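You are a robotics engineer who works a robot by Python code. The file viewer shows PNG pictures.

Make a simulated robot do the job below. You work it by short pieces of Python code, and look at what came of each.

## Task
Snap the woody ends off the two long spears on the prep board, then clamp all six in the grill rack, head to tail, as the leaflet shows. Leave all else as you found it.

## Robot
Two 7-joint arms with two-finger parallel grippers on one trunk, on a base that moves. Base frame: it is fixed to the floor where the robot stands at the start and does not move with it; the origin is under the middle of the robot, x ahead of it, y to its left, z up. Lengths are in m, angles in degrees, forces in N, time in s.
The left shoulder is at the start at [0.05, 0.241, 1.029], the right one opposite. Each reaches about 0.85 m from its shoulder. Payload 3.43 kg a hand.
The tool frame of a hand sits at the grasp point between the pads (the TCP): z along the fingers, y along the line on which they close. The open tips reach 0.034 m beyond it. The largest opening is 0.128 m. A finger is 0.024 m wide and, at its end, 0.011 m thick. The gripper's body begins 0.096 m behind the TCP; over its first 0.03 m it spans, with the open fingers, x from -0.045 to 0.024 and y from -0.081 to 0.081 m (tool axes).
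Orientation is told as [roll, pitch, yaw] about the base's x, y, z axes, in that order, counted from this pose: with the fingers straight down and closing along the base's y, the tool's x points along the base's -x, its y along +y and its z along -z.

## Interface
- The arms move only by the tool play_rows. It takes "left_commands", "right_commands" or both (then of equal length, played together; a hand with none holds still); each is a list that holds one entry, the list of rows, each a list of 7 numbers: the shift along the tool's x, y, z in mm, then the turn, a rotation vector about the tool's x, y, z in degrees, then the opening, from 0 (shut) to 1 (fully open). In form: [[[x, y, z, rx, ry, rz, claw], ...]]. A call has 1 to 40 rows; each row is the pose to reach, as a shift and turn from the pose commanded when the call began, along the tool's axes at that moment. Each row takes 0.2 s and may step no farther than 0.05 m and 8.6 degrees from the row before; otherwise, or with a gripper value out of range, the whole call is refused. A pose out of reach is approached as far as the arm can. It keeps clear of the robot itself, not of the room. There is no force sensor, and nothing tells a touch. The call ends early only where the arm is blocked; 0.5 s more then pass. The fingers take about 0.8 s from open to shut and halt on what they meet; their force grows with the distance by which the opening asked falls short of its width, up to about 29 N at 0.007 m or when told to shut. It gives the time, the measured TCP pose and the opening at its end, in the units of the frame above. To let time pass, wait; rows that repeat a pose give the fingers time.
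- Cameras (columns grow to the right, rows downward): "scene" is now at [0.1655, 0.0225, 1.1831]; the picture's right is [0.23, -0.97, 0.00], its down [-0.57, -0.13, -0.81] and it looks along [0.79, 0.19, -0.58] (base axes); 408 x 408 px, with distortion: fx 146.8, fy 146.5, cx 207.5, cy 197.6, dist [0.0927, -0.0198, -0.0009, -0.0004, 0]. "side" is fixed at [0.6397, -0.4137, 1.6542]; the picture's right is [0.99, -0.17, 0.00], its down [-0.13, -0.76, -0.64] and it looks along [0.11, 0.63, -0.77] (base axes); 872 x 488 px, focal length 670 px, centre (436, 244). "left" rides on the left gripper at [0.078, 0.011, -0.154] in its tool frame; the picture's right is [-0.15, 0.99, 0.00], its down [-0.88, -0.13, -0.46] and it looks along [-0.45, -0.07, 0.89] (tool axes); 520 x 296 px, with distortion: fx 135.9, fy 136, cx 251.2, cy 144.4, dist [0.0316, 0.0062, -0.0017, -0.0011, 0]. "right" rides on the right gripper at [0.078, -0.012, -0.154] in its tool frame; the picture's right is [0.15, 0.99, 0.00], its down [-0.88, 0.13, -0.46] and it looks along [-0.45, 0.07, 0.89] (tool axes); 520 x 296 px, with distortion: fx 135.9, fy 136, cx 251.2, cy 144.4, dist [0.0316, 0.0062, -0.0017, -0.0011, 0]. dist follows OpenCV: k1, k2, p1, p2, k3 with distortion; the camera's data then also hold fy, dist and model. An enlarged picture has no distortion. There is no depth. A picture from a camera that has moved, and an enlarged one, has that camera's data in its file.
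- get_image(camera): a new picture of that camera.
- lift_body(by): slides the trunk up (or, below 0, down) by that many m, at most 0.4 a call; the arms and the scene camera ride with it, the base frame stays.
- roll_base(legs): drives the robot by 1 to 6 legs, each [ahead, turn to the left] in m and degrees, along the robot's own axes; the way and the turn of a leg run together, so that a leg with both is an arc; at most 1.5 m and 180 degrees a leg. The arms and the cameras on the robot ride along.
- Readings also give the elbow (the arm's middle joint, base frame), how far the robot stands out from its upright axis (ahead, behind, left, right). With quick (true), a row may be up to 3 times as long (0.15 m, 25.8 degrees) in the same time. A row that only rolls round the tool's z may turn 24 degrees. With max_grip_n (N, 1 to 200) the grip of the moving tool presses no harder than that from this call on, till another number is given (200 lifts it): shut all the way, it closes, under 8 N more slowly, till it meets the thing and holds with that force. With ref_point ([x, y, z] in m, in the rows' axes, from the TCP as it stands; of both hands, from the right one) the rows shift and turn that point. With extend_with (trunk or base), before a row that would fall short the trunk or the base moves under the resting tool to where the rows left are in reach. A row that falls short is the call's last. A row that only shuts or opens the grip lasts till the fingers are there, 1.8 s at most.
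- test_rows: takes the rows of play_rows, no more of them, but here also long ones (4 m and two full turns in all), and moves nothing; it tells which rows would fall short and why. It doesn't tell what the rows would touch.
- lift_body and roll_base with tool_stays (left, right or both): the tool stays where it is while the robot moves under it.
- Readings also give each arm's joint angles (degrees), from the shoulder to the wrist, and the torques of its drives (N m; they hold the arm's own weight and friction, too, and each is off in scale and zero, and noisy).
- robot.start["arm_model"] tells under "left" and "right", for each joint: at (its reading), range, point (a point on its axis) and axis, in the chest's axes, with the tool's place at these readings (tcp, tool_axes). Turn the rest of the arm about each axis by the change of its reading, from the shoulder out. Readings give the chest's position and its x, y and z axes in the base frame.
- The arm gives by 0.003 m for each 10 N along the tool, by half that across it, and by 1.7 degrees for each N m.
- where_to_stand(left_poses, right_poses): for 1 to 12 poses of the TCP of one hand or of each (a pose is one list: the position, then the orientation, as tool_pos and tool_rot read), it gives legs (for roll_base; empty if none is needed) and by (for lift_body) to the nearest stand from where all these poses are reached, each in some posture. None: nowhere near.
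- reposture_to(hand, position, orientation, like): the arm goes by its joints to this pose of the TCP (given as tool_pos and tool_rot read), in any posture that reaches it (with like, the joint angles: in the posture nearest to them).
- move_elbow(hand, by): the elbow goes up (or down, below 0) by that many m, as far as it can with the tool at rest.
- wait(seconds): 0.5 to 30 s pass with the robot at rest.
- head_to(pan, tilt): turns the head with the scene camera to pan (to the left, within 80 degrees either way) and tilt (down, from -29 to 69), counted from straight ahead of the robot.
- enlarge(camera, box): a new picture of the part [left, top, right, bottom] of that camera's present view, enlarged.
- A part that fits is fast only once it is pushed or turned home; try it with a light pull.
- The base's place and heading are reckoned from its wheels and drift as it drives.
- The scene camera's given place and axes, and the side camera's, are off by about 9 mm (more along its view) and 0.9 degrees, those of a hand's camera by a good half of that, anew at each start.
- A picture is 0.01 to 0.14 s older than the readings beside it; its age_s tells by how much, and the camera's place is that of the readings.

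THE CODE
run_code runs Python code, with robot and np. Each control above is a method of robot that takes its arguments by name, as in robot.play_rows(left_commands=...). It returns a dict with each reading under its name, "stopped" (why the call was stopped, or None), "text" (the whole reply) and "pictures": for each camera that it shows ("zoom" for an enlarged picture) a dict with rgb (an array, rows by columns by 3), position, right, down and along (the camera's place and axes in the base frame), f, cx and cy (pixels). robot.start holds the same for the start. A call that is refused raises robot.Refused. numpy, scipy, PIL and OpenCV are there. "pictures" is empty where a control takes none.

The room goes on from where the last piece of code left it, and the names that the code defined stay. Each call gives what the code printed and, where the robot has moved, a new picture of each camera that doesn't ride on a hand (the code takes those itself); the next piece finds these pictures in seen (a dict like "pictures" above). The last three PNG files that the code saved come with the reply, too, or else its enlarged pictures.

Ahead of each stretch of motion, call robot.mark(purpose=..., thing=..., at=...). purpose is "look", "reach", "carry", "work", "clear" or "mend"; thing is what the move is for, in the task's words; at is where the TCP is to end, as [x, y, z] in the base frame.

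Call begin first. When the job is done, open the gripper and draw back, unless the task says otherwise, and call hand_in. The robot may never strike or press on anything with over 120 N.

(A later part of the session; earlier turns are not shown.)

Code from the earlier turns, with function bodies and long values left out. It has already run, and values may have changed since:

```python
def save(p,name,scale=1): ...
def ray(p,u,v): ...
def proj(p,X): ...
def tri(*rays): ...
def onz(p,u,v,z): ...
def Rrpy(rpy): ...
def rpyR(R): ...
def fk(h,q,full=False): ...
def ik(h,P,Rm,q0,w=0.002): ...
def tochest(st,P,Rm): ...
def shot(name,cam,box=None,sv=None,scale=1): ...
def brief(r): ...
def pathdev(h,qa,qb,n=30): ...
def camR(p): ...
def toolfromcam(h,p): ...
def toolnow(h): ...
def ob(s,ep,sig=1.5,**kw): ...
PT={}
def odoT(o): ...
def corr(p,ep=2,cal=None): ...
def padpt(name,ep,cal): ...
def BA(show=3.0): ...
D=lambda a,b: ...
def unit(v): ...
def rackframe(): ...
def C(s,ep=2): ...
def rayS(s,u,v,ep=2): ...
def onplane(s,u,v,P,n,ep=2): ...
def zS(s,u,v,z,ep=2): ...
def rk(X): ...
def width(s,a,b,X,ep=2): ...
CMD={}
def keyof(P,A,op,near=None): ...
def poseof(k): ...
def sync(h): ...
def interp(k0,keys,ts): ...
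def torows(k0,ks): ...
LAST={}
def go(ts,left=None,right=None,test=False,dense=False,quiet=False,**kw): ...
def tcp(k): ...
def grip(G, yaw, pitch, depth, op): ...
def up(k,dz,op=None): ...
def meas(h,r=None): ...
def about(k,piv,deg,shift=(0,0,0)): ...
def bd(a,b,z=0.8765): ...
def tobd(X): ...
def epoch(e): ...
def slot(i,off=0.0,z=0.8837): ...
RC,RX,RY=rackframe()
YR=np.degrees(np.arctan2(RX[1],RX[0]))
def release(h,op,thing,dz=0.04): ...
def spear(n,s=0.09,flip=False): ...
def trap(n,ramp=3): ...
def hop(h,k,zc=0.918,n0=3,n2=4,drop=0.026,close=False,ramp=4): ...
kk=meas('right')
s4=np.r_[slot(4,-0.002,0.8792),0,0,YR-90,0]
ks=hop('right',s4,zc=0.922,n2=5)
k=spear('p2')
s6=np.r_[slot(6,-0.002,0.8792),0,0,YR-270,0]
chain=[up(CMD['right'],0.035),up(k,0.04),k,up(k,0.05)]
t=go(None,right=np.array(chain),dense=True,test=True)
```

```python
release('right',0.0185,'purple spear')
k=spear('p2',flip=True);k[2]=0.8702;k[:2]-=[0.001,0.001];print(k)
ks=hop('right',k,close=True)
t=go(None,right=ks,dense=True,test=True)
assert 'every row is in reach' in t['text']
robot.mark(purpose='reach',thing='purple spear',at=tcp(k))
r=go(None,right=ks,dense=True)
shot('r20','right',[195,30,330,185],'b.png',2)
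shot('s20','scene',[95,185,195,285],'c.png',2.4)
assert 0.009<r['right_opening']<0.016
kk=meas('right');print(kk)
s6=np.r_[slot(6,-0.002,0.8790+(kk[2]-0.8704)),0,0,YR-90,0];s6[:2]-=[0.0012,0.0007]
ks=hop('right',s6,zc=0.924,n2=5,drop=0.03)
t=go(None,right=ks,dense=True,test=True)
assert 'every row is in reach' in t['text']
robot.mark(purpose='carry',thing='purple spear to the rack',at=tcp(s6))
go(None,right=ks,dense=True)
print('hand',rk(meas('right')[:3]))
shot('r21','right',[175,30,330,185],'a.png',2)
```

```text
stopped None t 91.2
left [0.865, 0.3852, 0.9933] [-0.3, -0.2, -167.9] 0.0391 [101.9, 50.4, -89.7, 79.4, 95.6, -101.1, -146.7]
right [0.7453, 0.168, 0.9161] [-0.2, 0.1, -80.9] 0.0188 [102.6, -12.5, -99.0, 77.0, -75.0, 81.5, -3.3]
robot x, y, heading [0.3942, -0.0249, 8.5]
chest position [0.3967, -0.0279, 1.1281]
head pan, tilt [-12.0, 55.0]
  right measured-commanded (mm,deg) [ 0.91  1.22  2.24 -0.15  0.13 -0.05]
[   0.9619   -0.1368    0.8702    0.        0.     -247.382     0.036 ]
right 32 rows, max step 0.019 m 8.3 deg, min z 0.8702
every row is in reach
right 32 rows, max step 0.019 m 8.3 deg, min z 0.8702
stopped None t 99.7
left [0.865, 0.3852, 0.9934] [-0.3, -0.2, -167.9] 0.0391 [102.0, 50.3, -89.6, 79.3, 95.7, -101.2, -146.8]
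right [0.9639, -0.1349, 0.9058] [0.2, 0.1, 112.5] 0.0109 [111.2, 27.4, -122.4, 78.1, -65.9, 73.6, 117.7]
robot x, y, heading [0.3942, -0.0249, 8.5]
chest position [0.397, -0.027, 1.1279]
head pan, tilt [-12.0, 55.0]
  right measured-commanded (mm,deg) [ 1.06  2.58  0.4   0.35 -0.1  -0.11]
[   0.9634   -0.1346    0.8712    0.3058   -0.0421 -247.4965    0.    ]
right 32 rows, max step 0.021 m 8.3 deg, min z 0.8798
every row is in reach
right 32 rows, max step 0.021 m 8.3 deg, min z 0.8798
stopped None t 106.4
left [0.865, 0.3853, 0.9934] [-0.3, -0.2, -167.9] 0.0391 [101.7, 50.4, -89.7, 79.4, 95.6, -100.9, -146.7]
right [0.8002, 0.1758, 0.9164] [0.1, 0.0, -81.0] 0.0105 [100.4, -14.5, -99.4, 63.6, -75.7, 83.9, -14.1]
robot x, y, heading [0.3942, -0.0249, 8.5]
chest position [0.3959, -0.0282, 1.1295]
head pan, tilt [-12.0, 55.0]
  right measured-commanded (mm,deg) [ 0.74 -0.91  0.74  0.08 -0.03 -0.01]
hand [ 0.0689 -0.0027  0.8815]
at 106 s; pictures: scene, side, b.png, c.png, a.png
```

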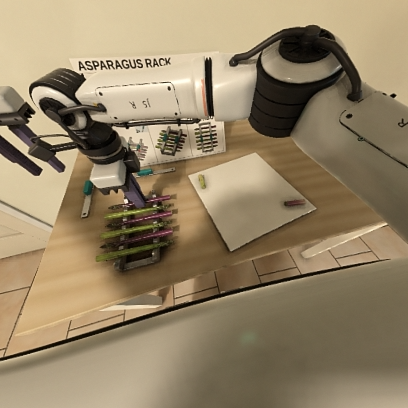

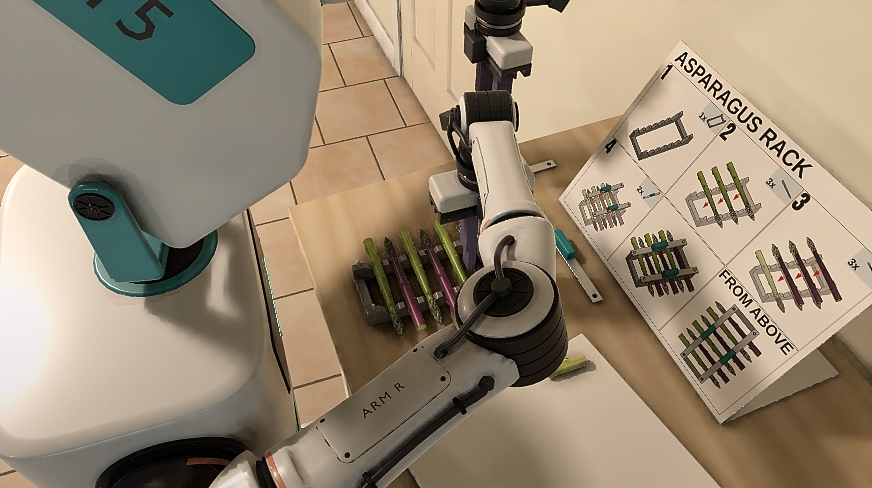

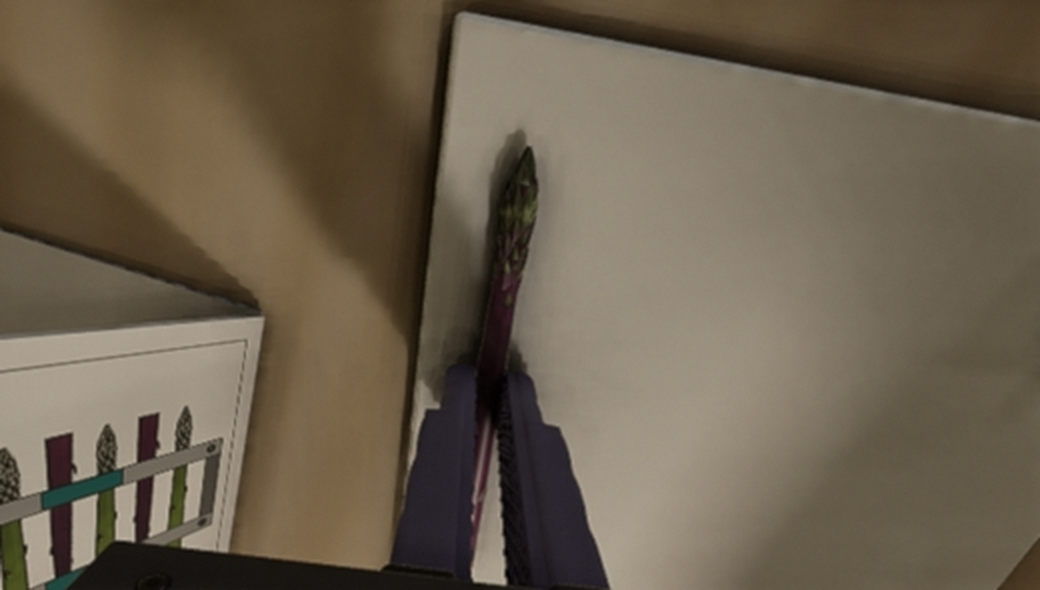

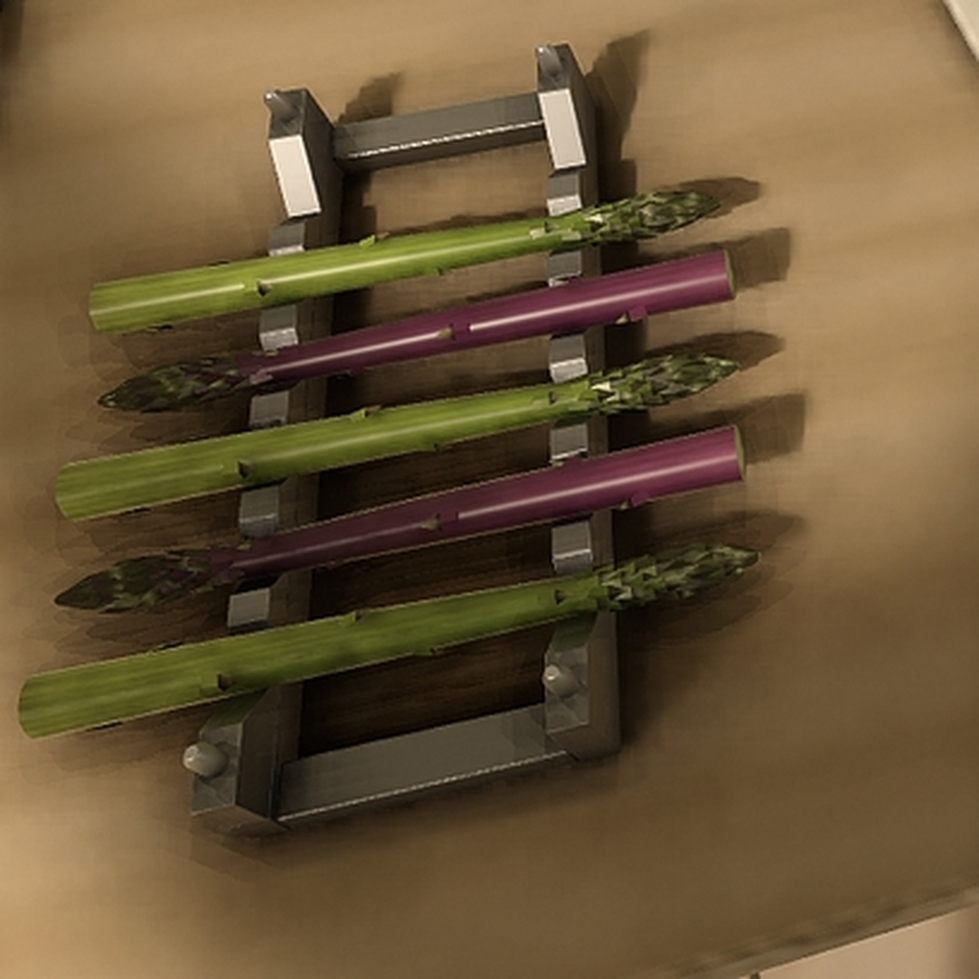

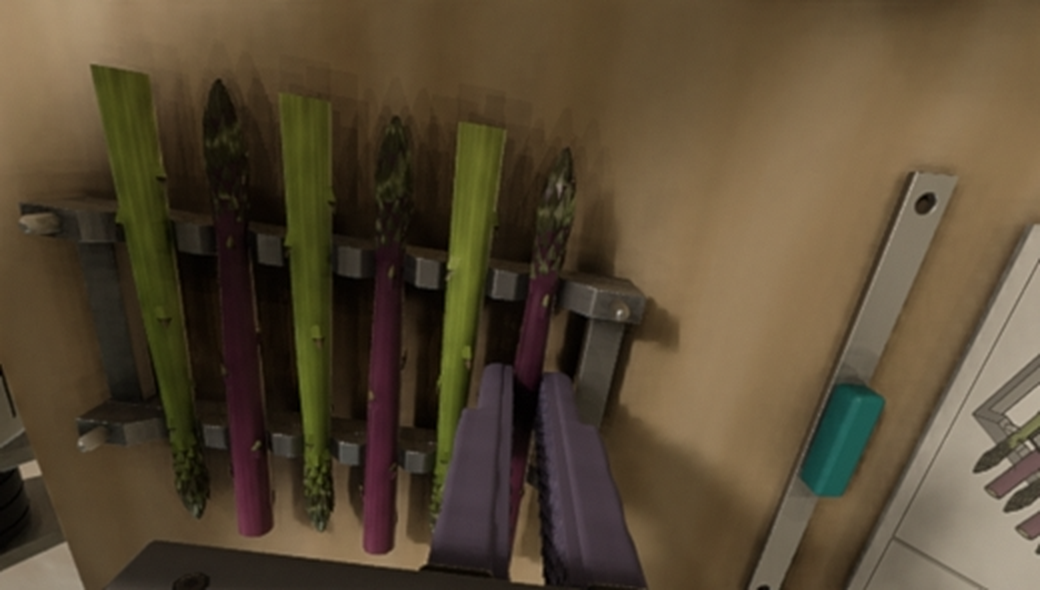

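```python
release('right',0.0185,'purple spear')
sync('left');print(CMD['left'])
Ac=(PT['Af']+PT['An'])/2;ax=unit(PT['Af']-PT['An']);yawA=np.degrees(np.arctan2(ax[1],ax[0]));print(Ac,yawA)
kA=np.r_[Ac[0],Ac[1],0.8685,0,0,yawA-180,0.04]
parkR=np.r_[0.84,-0.25,0.97,0,0,-75,0.06]
KR=interp(CMD['right'],[up(CMD['right'],0.04),parkR],[3,19])
KL=np.vstack([np.tile(CMD['left'],(6,1)),interp(CMD['left'],[up(kA,0.03),kA],[8,13])])
KL=np.vstack([KL,up(kA,0,0)]);KR=np.vstack([KR,KR[-1]])
t=go(None,left=KL,right=KR,dense=True,test=True)
assert 'every row is in reach' in t['text']
robot.mark(purpose='reach',thing='first clamp bar',at=tcp(kA))
r=go(None,left=KL,right=KR,dense=True,max_grip_n=200)
shot('l22','left',[190,20,320,195],'a.png',2)
shot('d22','side',[422,130,572,215],'b.png')
shot('s22','scene',[60,160,190,285],'c.png',2.4)
```

```text
stopped None t 107.2
left [0.8649, 0.3852, 0.9934] [-0.3, -0.2, -167.9] 0.0391 [101.7, 50.4, -89.7, 79.4, 95.6, -100.9, -146.7]
right [0.8003, 0.176, 0.9159] [0.1, 0.0, -81.0] 0.0187 [100.3, -14.5, -99.5, 63.6, -75.7, 83.8, -14.1]
robot x, y, heading [0.3942, -0.0249, 8.5]
chest position [0.3959, -0.0282, 1.1295]
head pan, tilt [-12.0, 55.0]
  right measured-commanded (mm,deg) [ 0.77 -0.    1.42  0.08 -0.02 -0.03]
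[   0.8643    0.3847    0.9593   -0.2605   -0.2453 -167.8166    0.04  ]
[0.8778 0.3547 0.8648] 12.149868565034136
left 20 rows, max step 0.011 m 0.1 deg, min z 0.8685
right 20 rows, max step 0.040 m 0.5 deg, min z 0.8909
every row is in reach
left 20 rows, max step 0.011 m 0.1 deg, min z 0.8685
right 20 rows, max step 0.040 m 0.5 deg, min z 0.8909
stopped None t 112.1
left [0.8784, 0.3573, 0.9015] [0.4, 0.0, -167.8] 0.0133 [91.7, 48.4, -90.8, 81.7, 91.3, -90.4, -142.9]
right [0.8416, -0.2507, 1.0057] [0.0, 0.0, -74.9] 0.0586 [112.6, 60.9, -96.3, 111.3, -74.9, 98.6, -45.7]
robot x, y, heading [0.3942, -0.0249, 8.5]
chest position [0.3959, -0.0282, 1.1293]
head pan, tilt [-12.0, 55.0]
  left measured-commanded (mm,deg) [-0.08 -0.46 -1.08  0.41  0.03  0.04]
  right measured-commanded (mm,deg) [ 1.94 -0.36  0.95  0.03 -0.12  0.11]
at 112 s; pictures: scene, side, a.png, b.png, c.png
```

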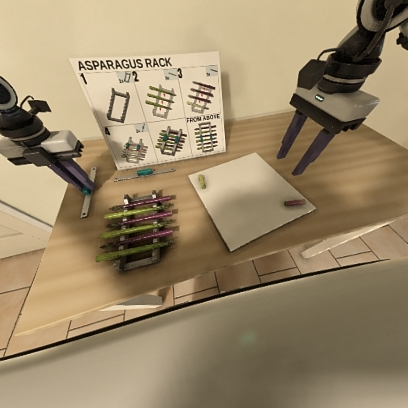

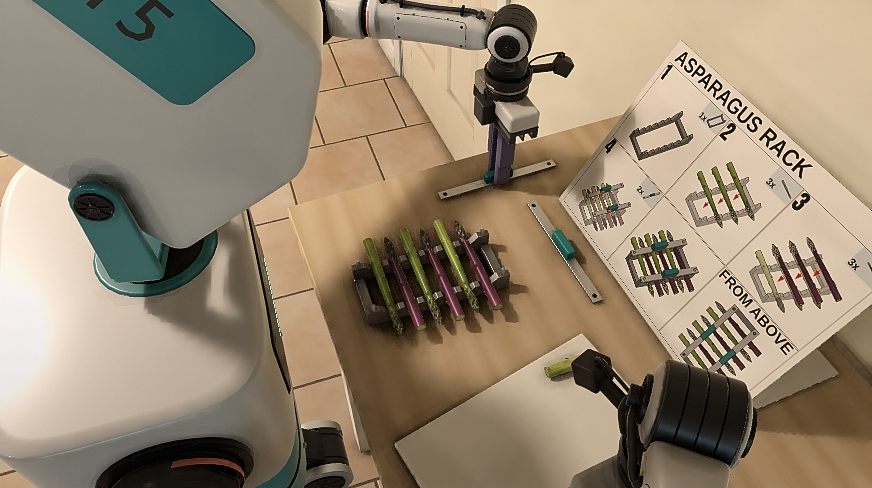

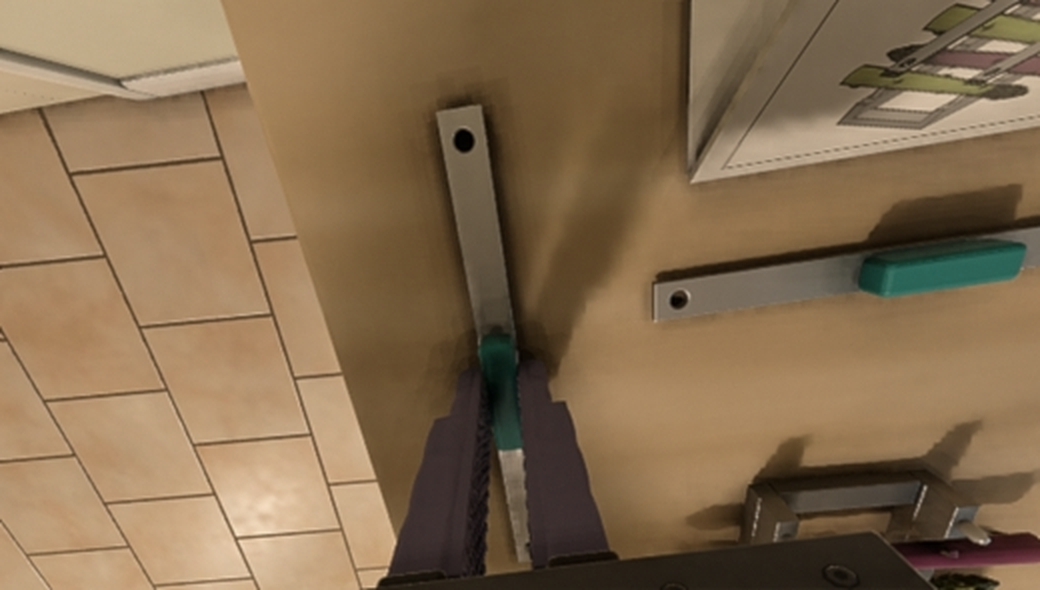

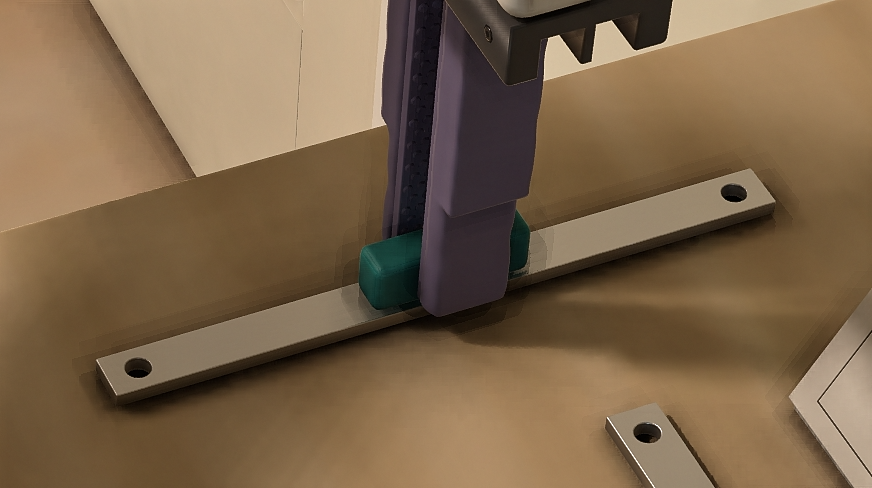

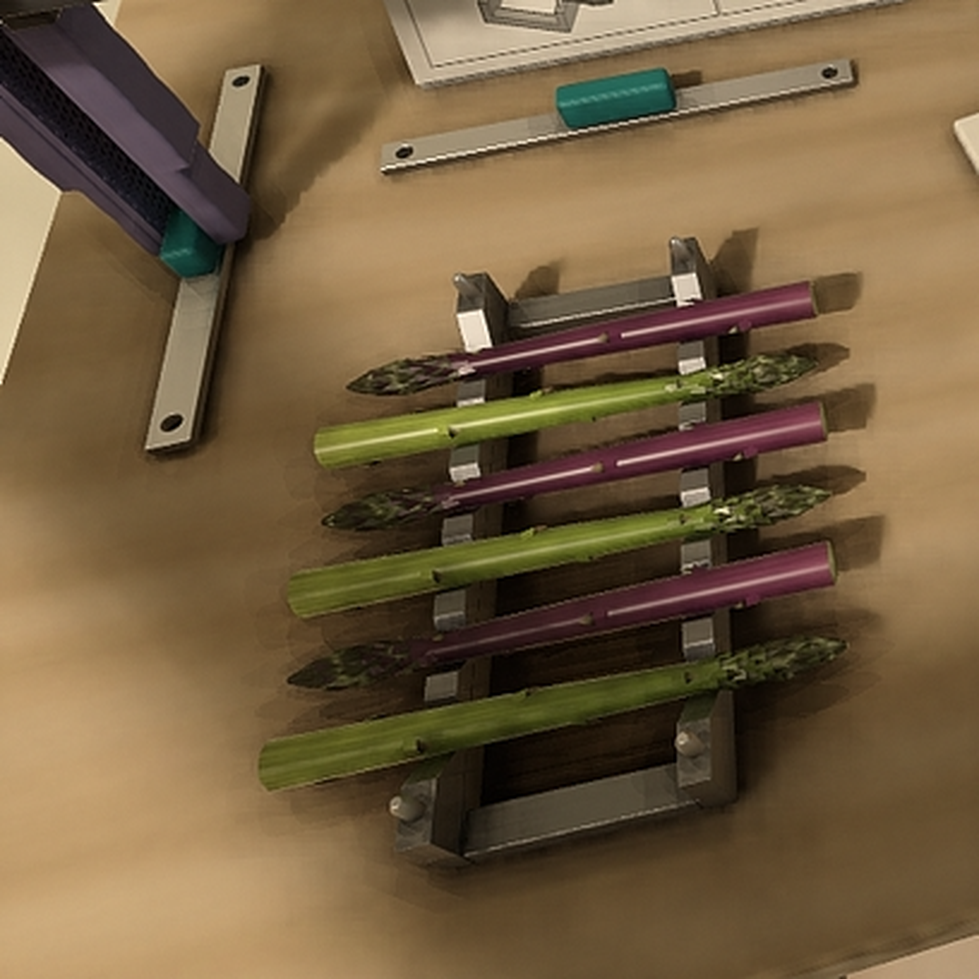

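```python
for n,uv in dict(NL=(395,801),NR=(683,737),FL=(457,277),FR=(674,241)).items(): print(n,(zS('s22',*uv,PT[n][2])-PT[n])*1000)
an=zS('d22',138,368,PT['An'][2]);af=zS('d22',734,193,PT['An'][2]);print((an-PT['An'])*1000,(af-PT['Af'])*1000)
cA=(an+af)/2;yA=np.degrees(np.arctan2(*(af-an)[[1,0]]))
def mapbar(k,c,y,n1,n2,z):
    # hand key that puts a bar (centre c, heading y, gripped at key k) on pins n1,n2 with its top at z
    c2=(PT[n1]+PT[n2])/2;y2=np.degrees(np.arctan2(*(PT[n2]-PT[n1])[[1,0]]))
    o=about(k,c,y2-y);o[:2]+=c2[:2]-c[:2];o[2]+=z-c[2];return o
kAg=CMD['left'].copy()
hA=mapbar(kAg,cA,yA,'NL','FL',0.9025+0.004+0.0055);print(hA)
ks=hop('left',hA,zc=0.927,n0=4,n2=0,drop=0.0)
ks=np.vstack([ks,hA]);print(ks[:,:3])
t=go(None,left=ks,dense=True,test=True)
assert 'every row is in reach' in t['text']
robot.mark(purpose='carry',thing='first clamp bar to the rack',at=tcp(hA))
go(None,left=ks,dense=True)
shot('d23n','side',[310,225,460,310],'a.png');shot('d23f','side',[410,195,560,280],'b.png')
shot('s23','scene',[85,180,175,280],'c.png',2.4)
```

```text
NL [0.1824 0.3316 0.    ]
NR [-0.2026 -0.5855  0.    ]
FL [-0.3955 -0.1727  0.    ]
FR [-1.015  -0.5016  0.    ]
[-0.1637  0.738   0.    ] [-0.0344  0.5629  0.0943]
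[   0.7253    0.2053    0.9156    0.        0.     -170.8259    0.    ]
[[0.8778 0.3547 0.8787]
 [0.8778 0.3547 0.8954]
 [0.8778 0.3547 0.9118]
 [0.8778 0.3547 0.921 ]
 [0.8769 0.3538 0.924 ]
 [0.869  0.3461 0.9262]
 [0.8514 0.3289 0.927 ]
 [0.827  0.3049 0.927 ]
 [0.8016 0.28   0.927 ]
 [0.7761 0.2551 0.927 ]
 [0.7517 0.2311 0.927 ]
 [0.7341 0.2139 0.9258]
 [0.7263 0.2062 0.9196]
 [0.7253 0.2053 0.9156]
 [0.7253 0.2053 0.9156]]
left 15 rows, max step 0.036 m 0.5 deg, min z 0.8787
every row is in reach
left 15 rows, max step 0.036 m 0.5 deg, min z 0.8787
stopped None t 115.3
left [0.7244, 0.2065, 0.9504] [0.2, 0.2, -170.8] 0.0132 [99.5, 50.4, -88.9, 124.8, 99.6, -93.2, -104.6]
right [0.8417, -0.2505, 1.0053] [0.0, 0.0, -74.9] 0.0586 [113.7, 60.8, -97.8, 111.4, -74.6, 97.9, -45.8]
robot x, y, heading [0.3942, -0.0249, 8.5]
chest position [0.396, -0.0281, 1.1296]
head pan, tilt [-12.0, 55.0]
  left measured-commanded (mm,deg) [-1.79  0.13  0.64  0.33  0.08  0.12]
at 115 s; pictures: scene, side, a.png, b.png, c.png
```

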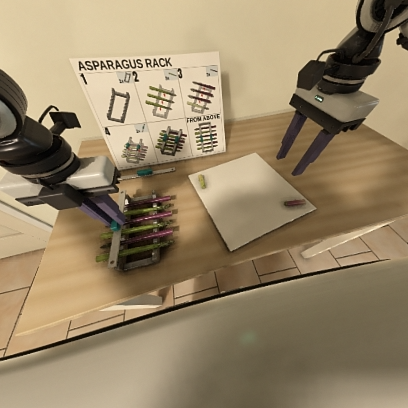

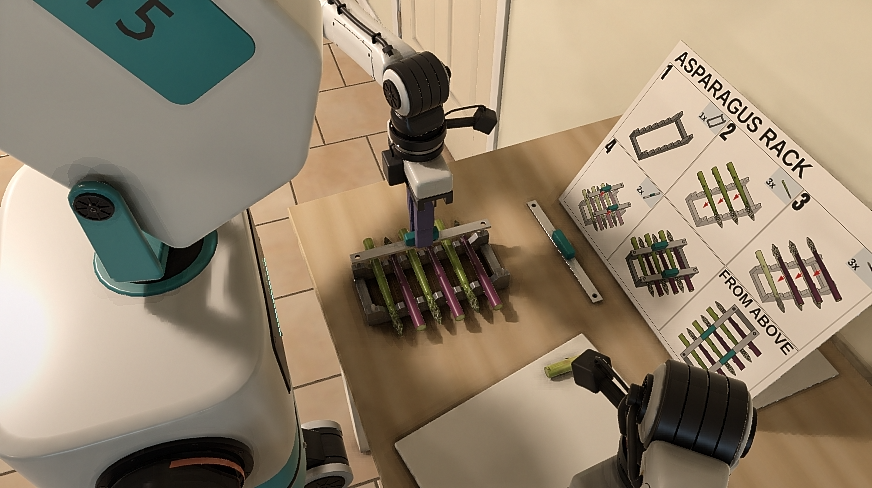

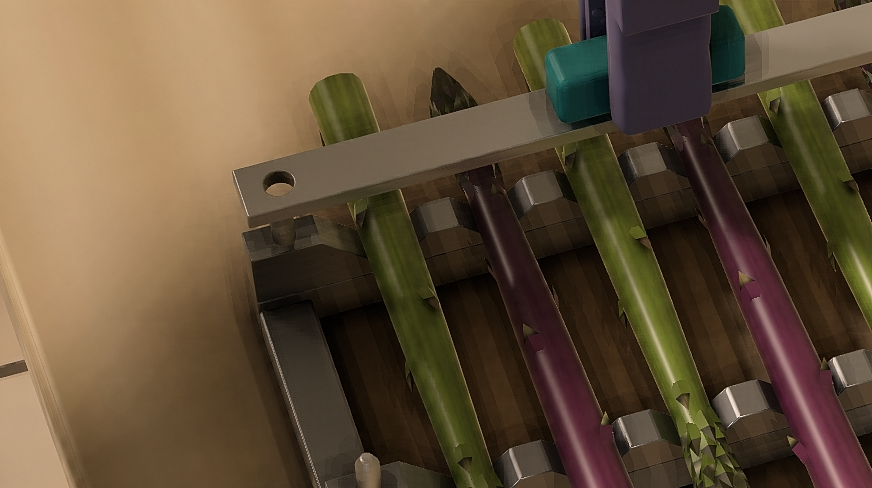

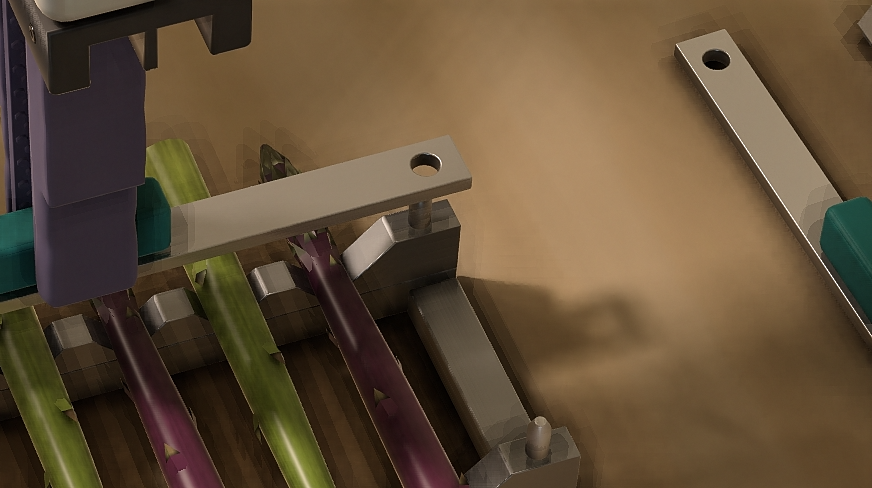

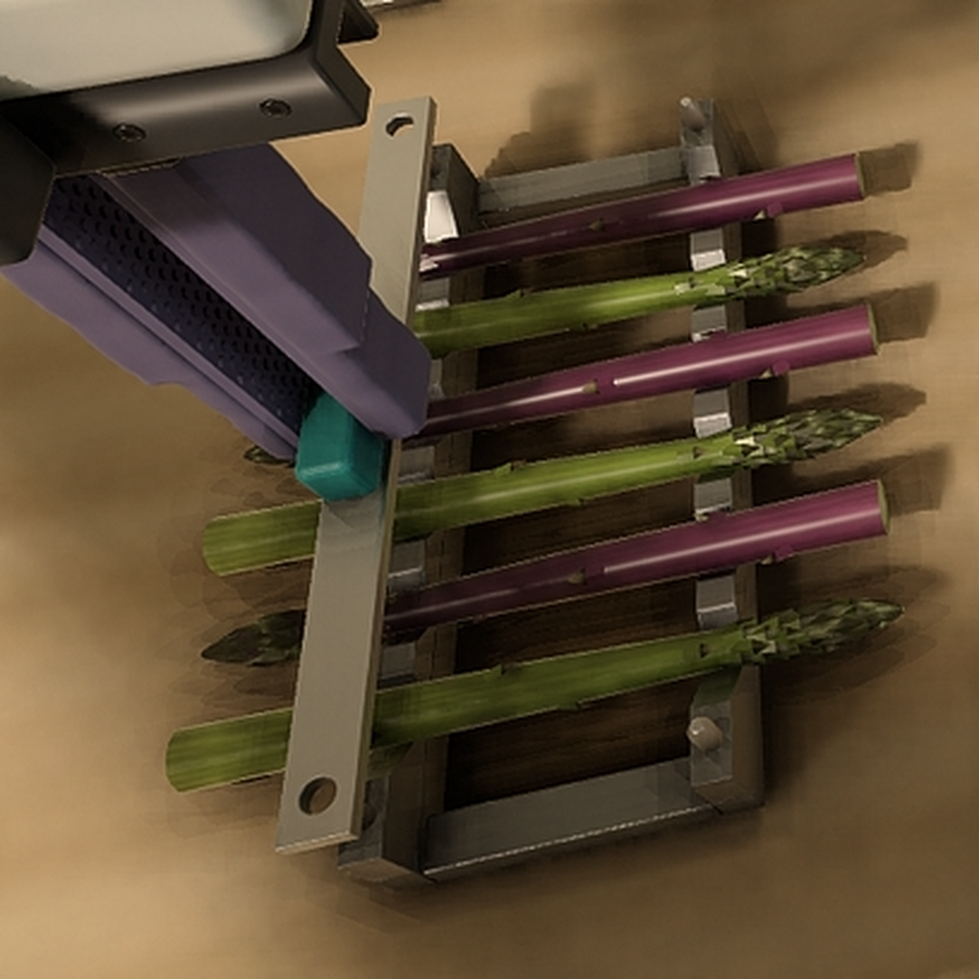

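```python
nr=tri(rayS('d23n',367,457),rayS('s23',696,725));fr=tri(rayS('d23f',540,421),rayS('s23',685,101))
print('NR',(nr[0]-PT['NR'])*1000,nr[1],'FR',(fr[0]-PT['FR'])*1000,fr[1])
hn=tri(rayS('d23n',279,183),rayS('s23',317,795));hf=tri(rayS('d23f',426,165),rayS('s23',400,125))
print('near hole-pin',(rk(hn[0])-rk(PT['NL']))*1000,hn[1],'far',(rk(hf[0])-rk(PT['FL']))*1000,hf[1],np.linalg.norm(hn[0]-hf[0]))
# pins by the same pair of cameras
for n,a,b in [('NL',('d1_rackN',224,93,1),('s20',189,752)),('FL',('d1_rackF',422,76,1),('s20',268,93)),('NR',('d1_rackN',311,341,1),('s20',549,671)),('FR',('d1_rackF',541,305,1),('s20',540,48))]:
    X,e=tri(rayS(*a),rayS(*b));print(n,(rk(X)-rk(PT[n]))*1000,e)
p=shot('l23','left',[215,35,285,85],'a.png',2)
print(proj(corr(p),PT['FL'])*2,proj(corr(p),hf[0])*2)
print(LAST['r']['left_joint torques'])
```

```text
NR [-0.4562 -0.4904  0.5178] [0.00012455798810122342, 0.0001245579881011665] FR [-0.1589 -0.3122  0.2827] [0.00018889848143673407, 0.0001888984814369567]
near hole-pin [0.3332 0.2942 9.2082] [3.9262099276275885e-05, 3.926209927610989e-05] far [ 0.8652 -0.3415 10.2456] [7.070716260158831e-05, 7.070716260143035e-05] 0.19137786224800368
NL [ 0.267   0.3676 -0.2154] [0.00043268887577643166, 0.000432688875776322]
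FL [ 0.6363  0.3682 -0.4092] [0.00016868844408367498, 0.00016868844408368037]
NR [0.021  0.1482 0.1562] [0.0002458699259185736, 0.0002458699259187384]
FR [ 0.4083  0.4854 -0.7172] [9.775049801026066e-06, 9.775049801120093e-06]
[387.7078 331.8199] [381.8631 313.8012]
[10.06, -0.14, 6.53, -0.64, -0.07, 0.09, 0.03]
at 115 s; pictures: a.png
```

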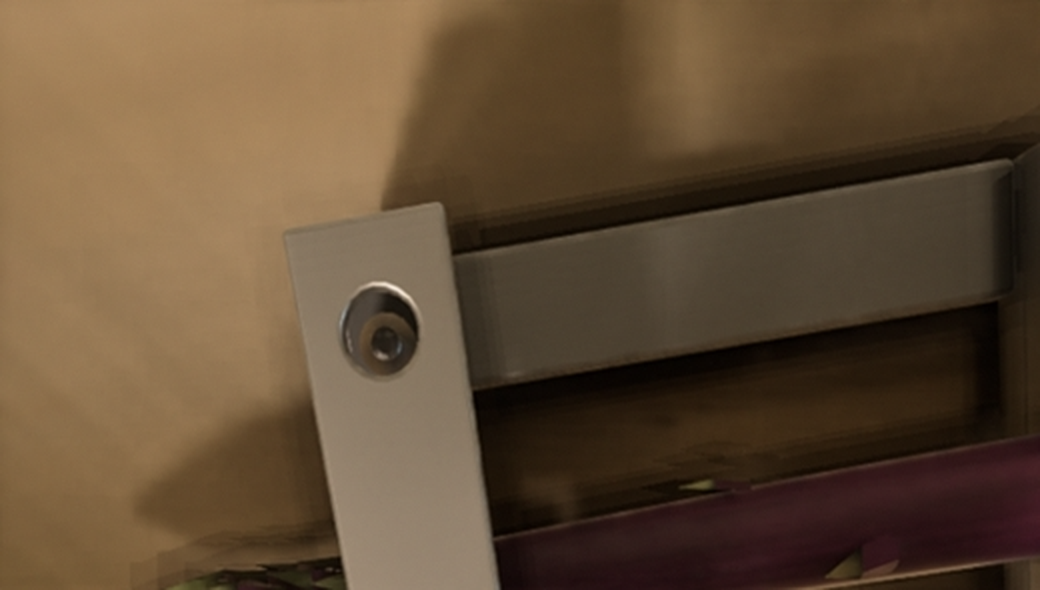

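```python
k=up(CMD['left'],-0.0165);k[:2]-=RX[:2]*0.0003
robot.mark(purpose='carry',thing='first clamp bar onto the pins',at=tcp(k))
r=go([6],left=[k]);print(r['left_joint torques'])
shot('d24n','side',[310,225,460,310],'a.png');shot('d24f','side',[410,195,560,280],'b.png')
shot('s24','scene',[85,180,175,280],'c.png',2.4)
```

```text
left 6 rows, max step 0.004 m 0.0 deg, min z 0.8991
stopped None t 116.7
left [0.724, 0.206, 0.9343] [0.3, 0.2, -170.8] 0.0132 [97.5, 50.6, -90.0, 125.3, 97.1, -91.7, -104.5]
right [0.8417, -0.2506, 1.0052] [0.0, 0.0, -74.9] 0.0586 [113.7, 60.9, -97.8, 111.4, -74.6, 97.9, -45.8]
robot x, y, heading [0.3942, -0.0249, 8.5]
chest position [0.396, -0.0282, 1.1296]
head pan, tilt [-12.0, 55.0]
  left measured-commanded (mm,deg) [-0.65 -0.88  1.42  0.31  0.1   0.02]
[10.11, -0.08, 6.17, -0.56, -0.12, 0.11, -0.03]
at 117 s; pictures: scene, side, a.png, b.png, c.png
```

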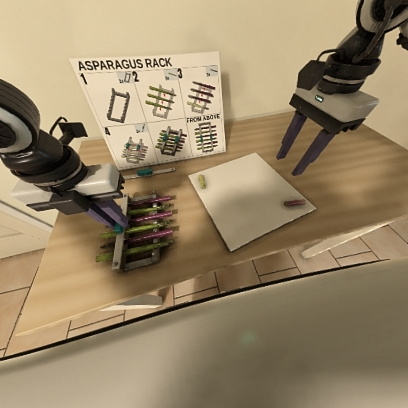

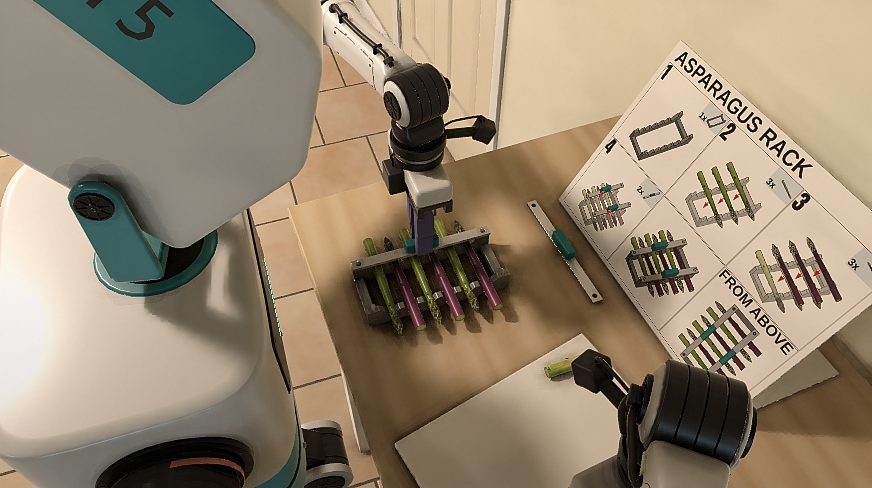

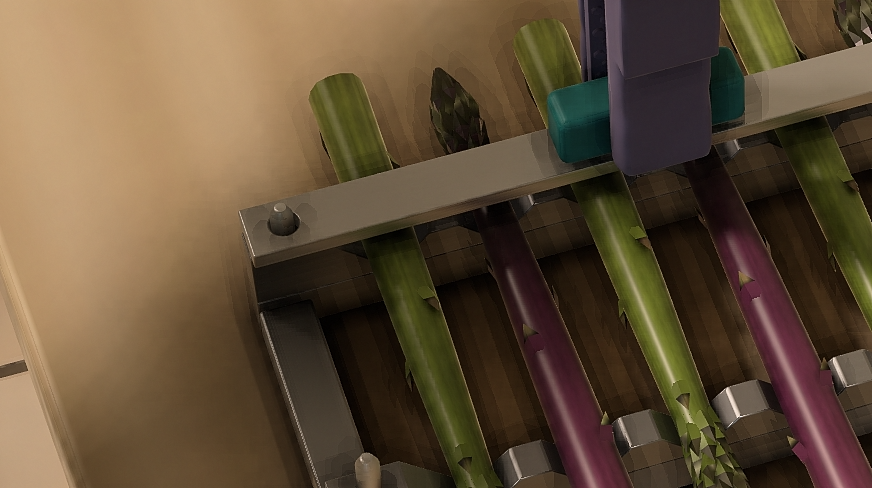

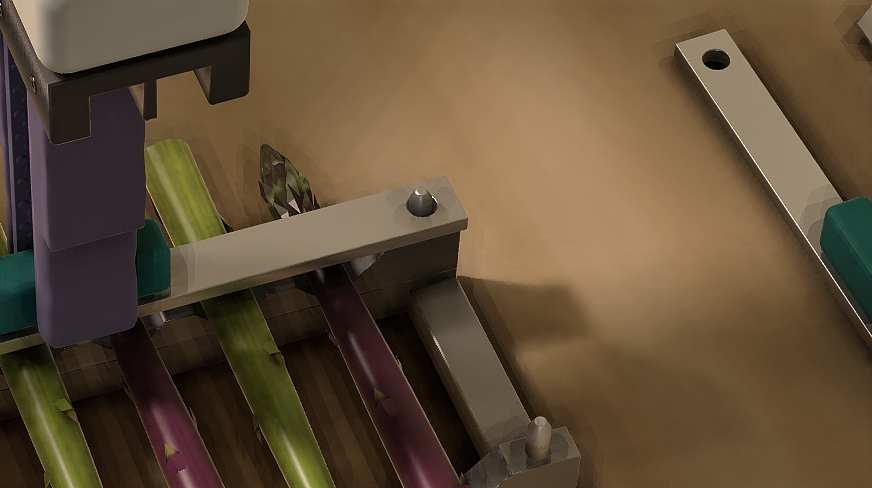

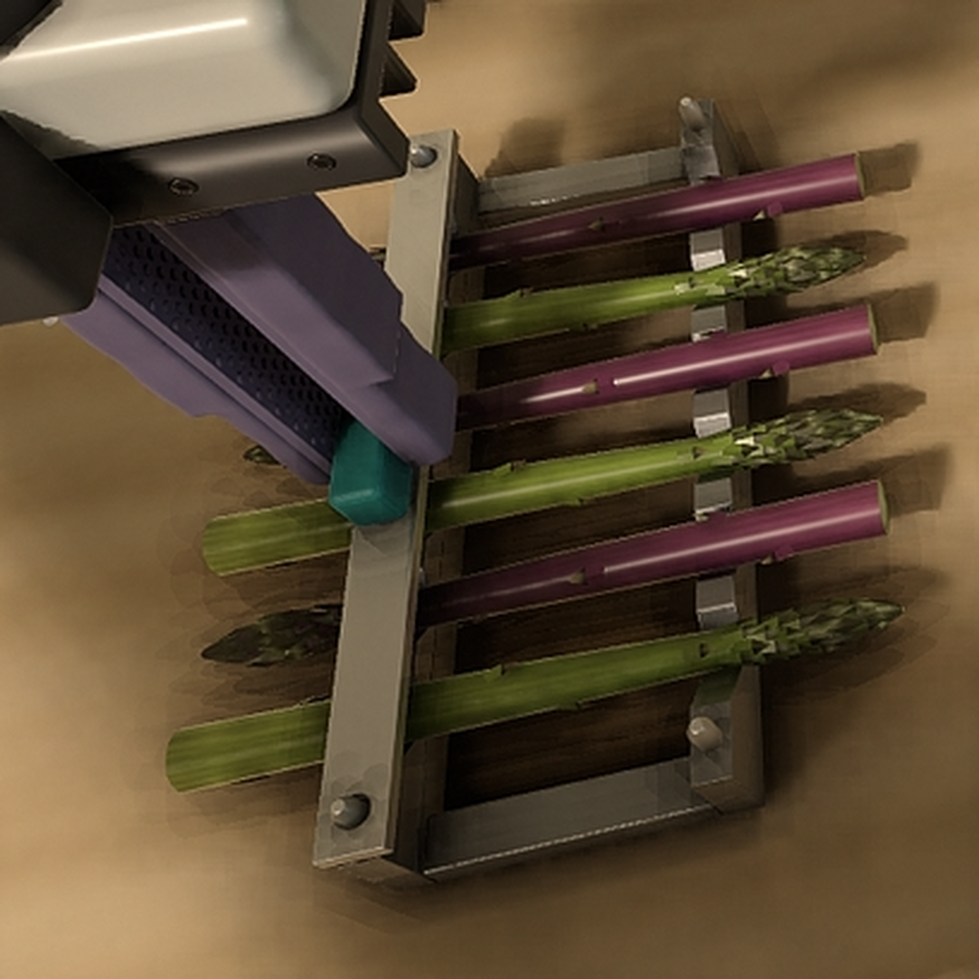

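```python
def barz(sn,un,sf,uf,n1,n2):
    out=[]
    for s,uv,n in((sn,un,n1),(sf,uf,n2)):
        X=onplane(s,*uv,PT[n],RY);out.append((X[2]-PT[n][2])*1000)
    return np.round(out,2)
print('bar top rel. pin tip',barz('d24n',(283,222),'d24f',(421,206),'NL','FL'))
kSeat=CMD['left'].copy()
k=up(CMD['left'],-0.008)
robot.mark(purpose='work',thing='first clamp bar',at=tcp(k))
r=go([5,6],left=[k,k]);print(r['left_joint torques'])
shot('d25n','side',[310,225,460,310],'a.png');shot('d25f','side',[410,195,560,280],'b.png')
shot('s25','scene',[85,180,175,280],'c.png',2.4)
```

```text
bar top rel. pin tip [-5.95 -6.25]
left 6 rows, max step 0.002 m 0.0 deg, min z 0.8911
stopped None t 117.9
left [0.7261, 0.2063, 0.9336] [0.1, 0.2, -170.8] 0.0133 [97.2, 50.6, -90.0, 125.1, 96.9, -91.8, -104.6]
right [0.8405, -0.2499, 1.005] [0.0, 0.0, -74.9] 0.0586 [113.7, 60.9, -97.9, 111.4, -74.6, 97.8, -45.8]
robot x, y, heading [0.3942, -0.0249, 8.5]
chest position [0.3965, -0.0276, 1.129]
head pan, tilt [-12.0, 55.0]
  left measured-commanded (mm,deg) [-0.96 -0.34  8.23  0.19  0.17  0.04]
[5.35, -0.54, 2.22, 0.15, -0.4, 0.67, -0.02]
at 118 s; pictures: scene, side, a.png, b.png, c.png
```

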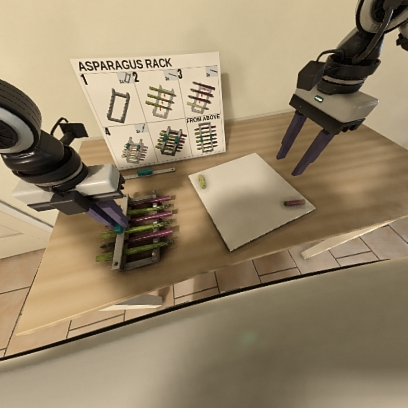

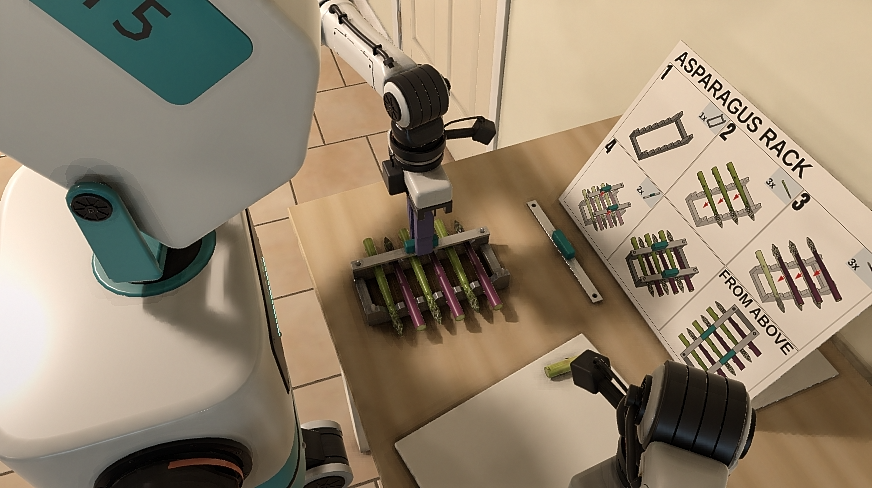

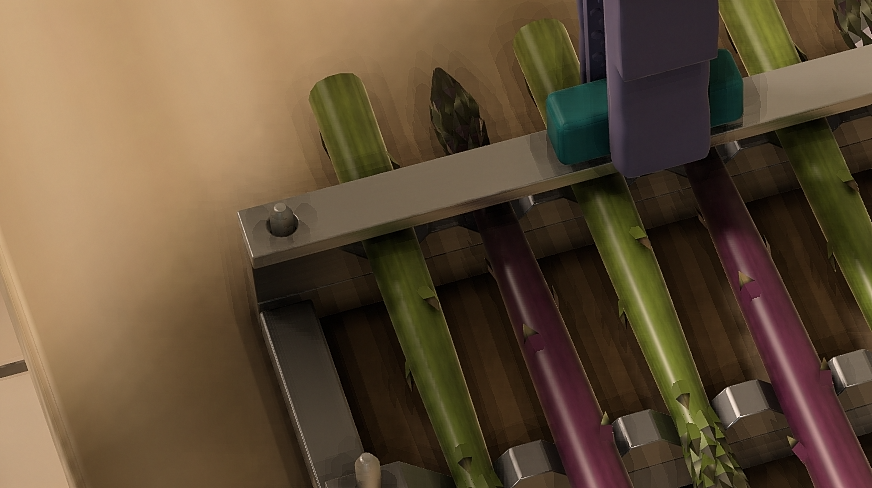

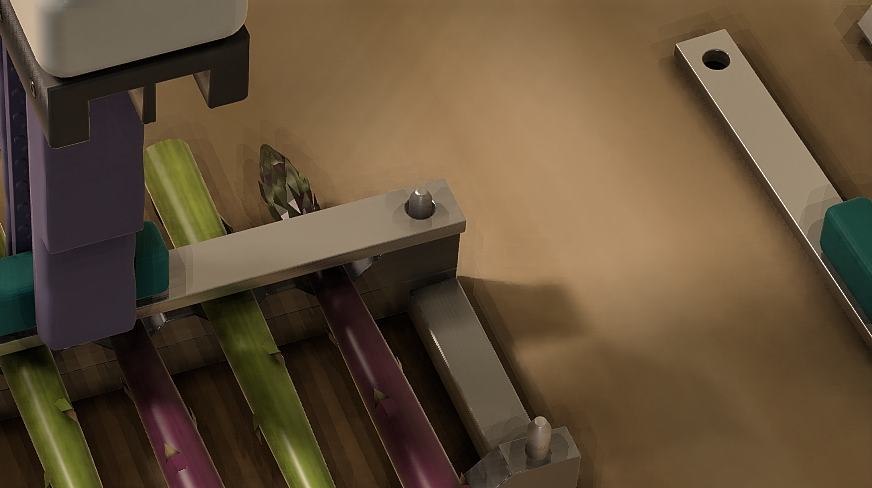

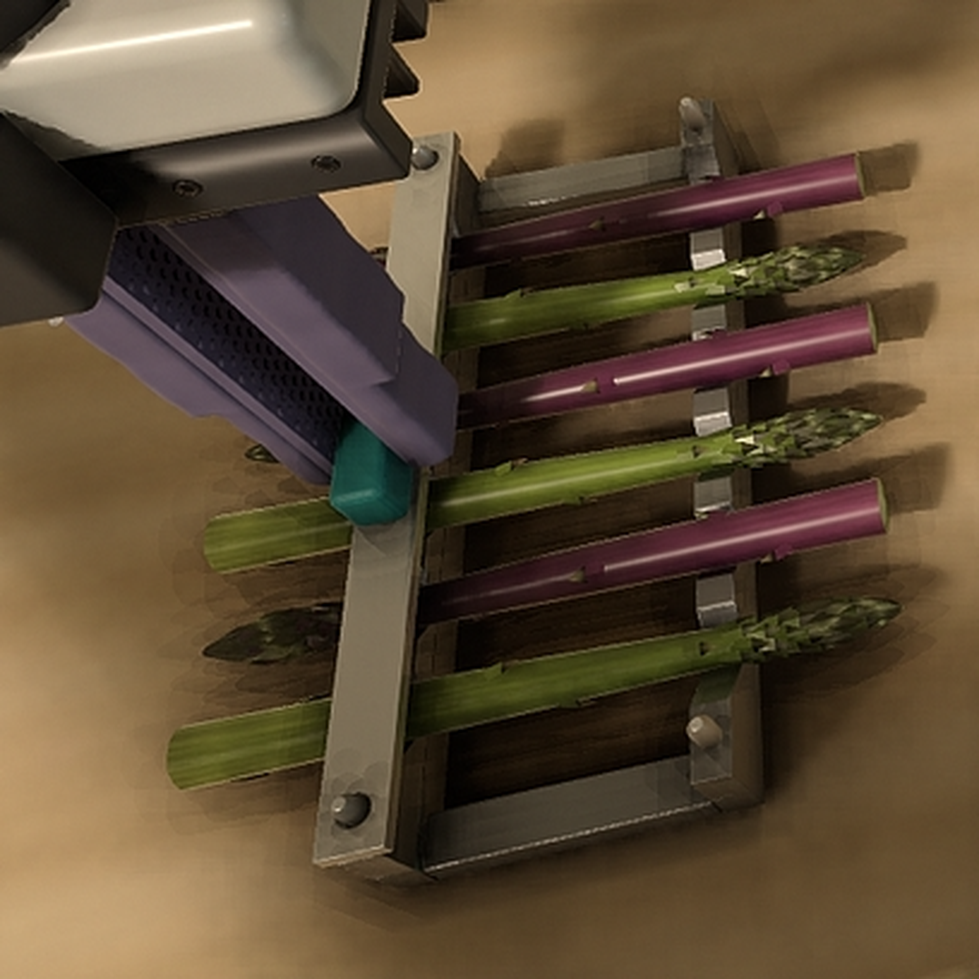

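```python
print('bar top rel. pin tip',barz('d25n',(281,223),'d25f',(419,209),'NL','FL'))
k=up(kSeat,0.0035)
robot.mark(purpose='work',thing='first clamp bar (light pull)',at=tcp(k))
r=go([4],left=[k]);print(r['left_joint torques'])
shot('d26n','side',[310,225,460,310],'a.png');shot('d26f','side',[410,195,560,280],'b.png')
shot('s26','scene',[85,180,175,280],'c.png',2.4)
```

```text
bar top rel. pin tip [-6.14 -7.26]
left 4 rows, max step 0.004 m 0.0 deg, min z 0.8935
stopped None t 118.9
left [0.7254, 0.2067, 0.9352] [-0.1, 0.2, -170.9] 0.0133 [97.4, 50.5, -89.8, 125.4, 97.1, -92.2, -104.2]
right [0.8428, -0.2508, 1.005] [0.0, 0.0, -74.9] 0.0586 [113.8, 60.8, -97.8, 111.3, -74.5, 97.9, -45.8]
robot x, y, heading [0.3942, -0.0249, 8.4]
chest position [0.3974, -0.0279, 1.1295]
head pan, tilt [-12.0, 55.0]
  left measured-commanded (mm,deg) [ 0.12 -0.4  -2.58 -0.05  0.15  0.02]
[13.1, -0.76, 8.57, -1.07, 0.14, -0.04, -0.02]
at 119 s; pictures: scene, side, a.png, b.png, c.png
```

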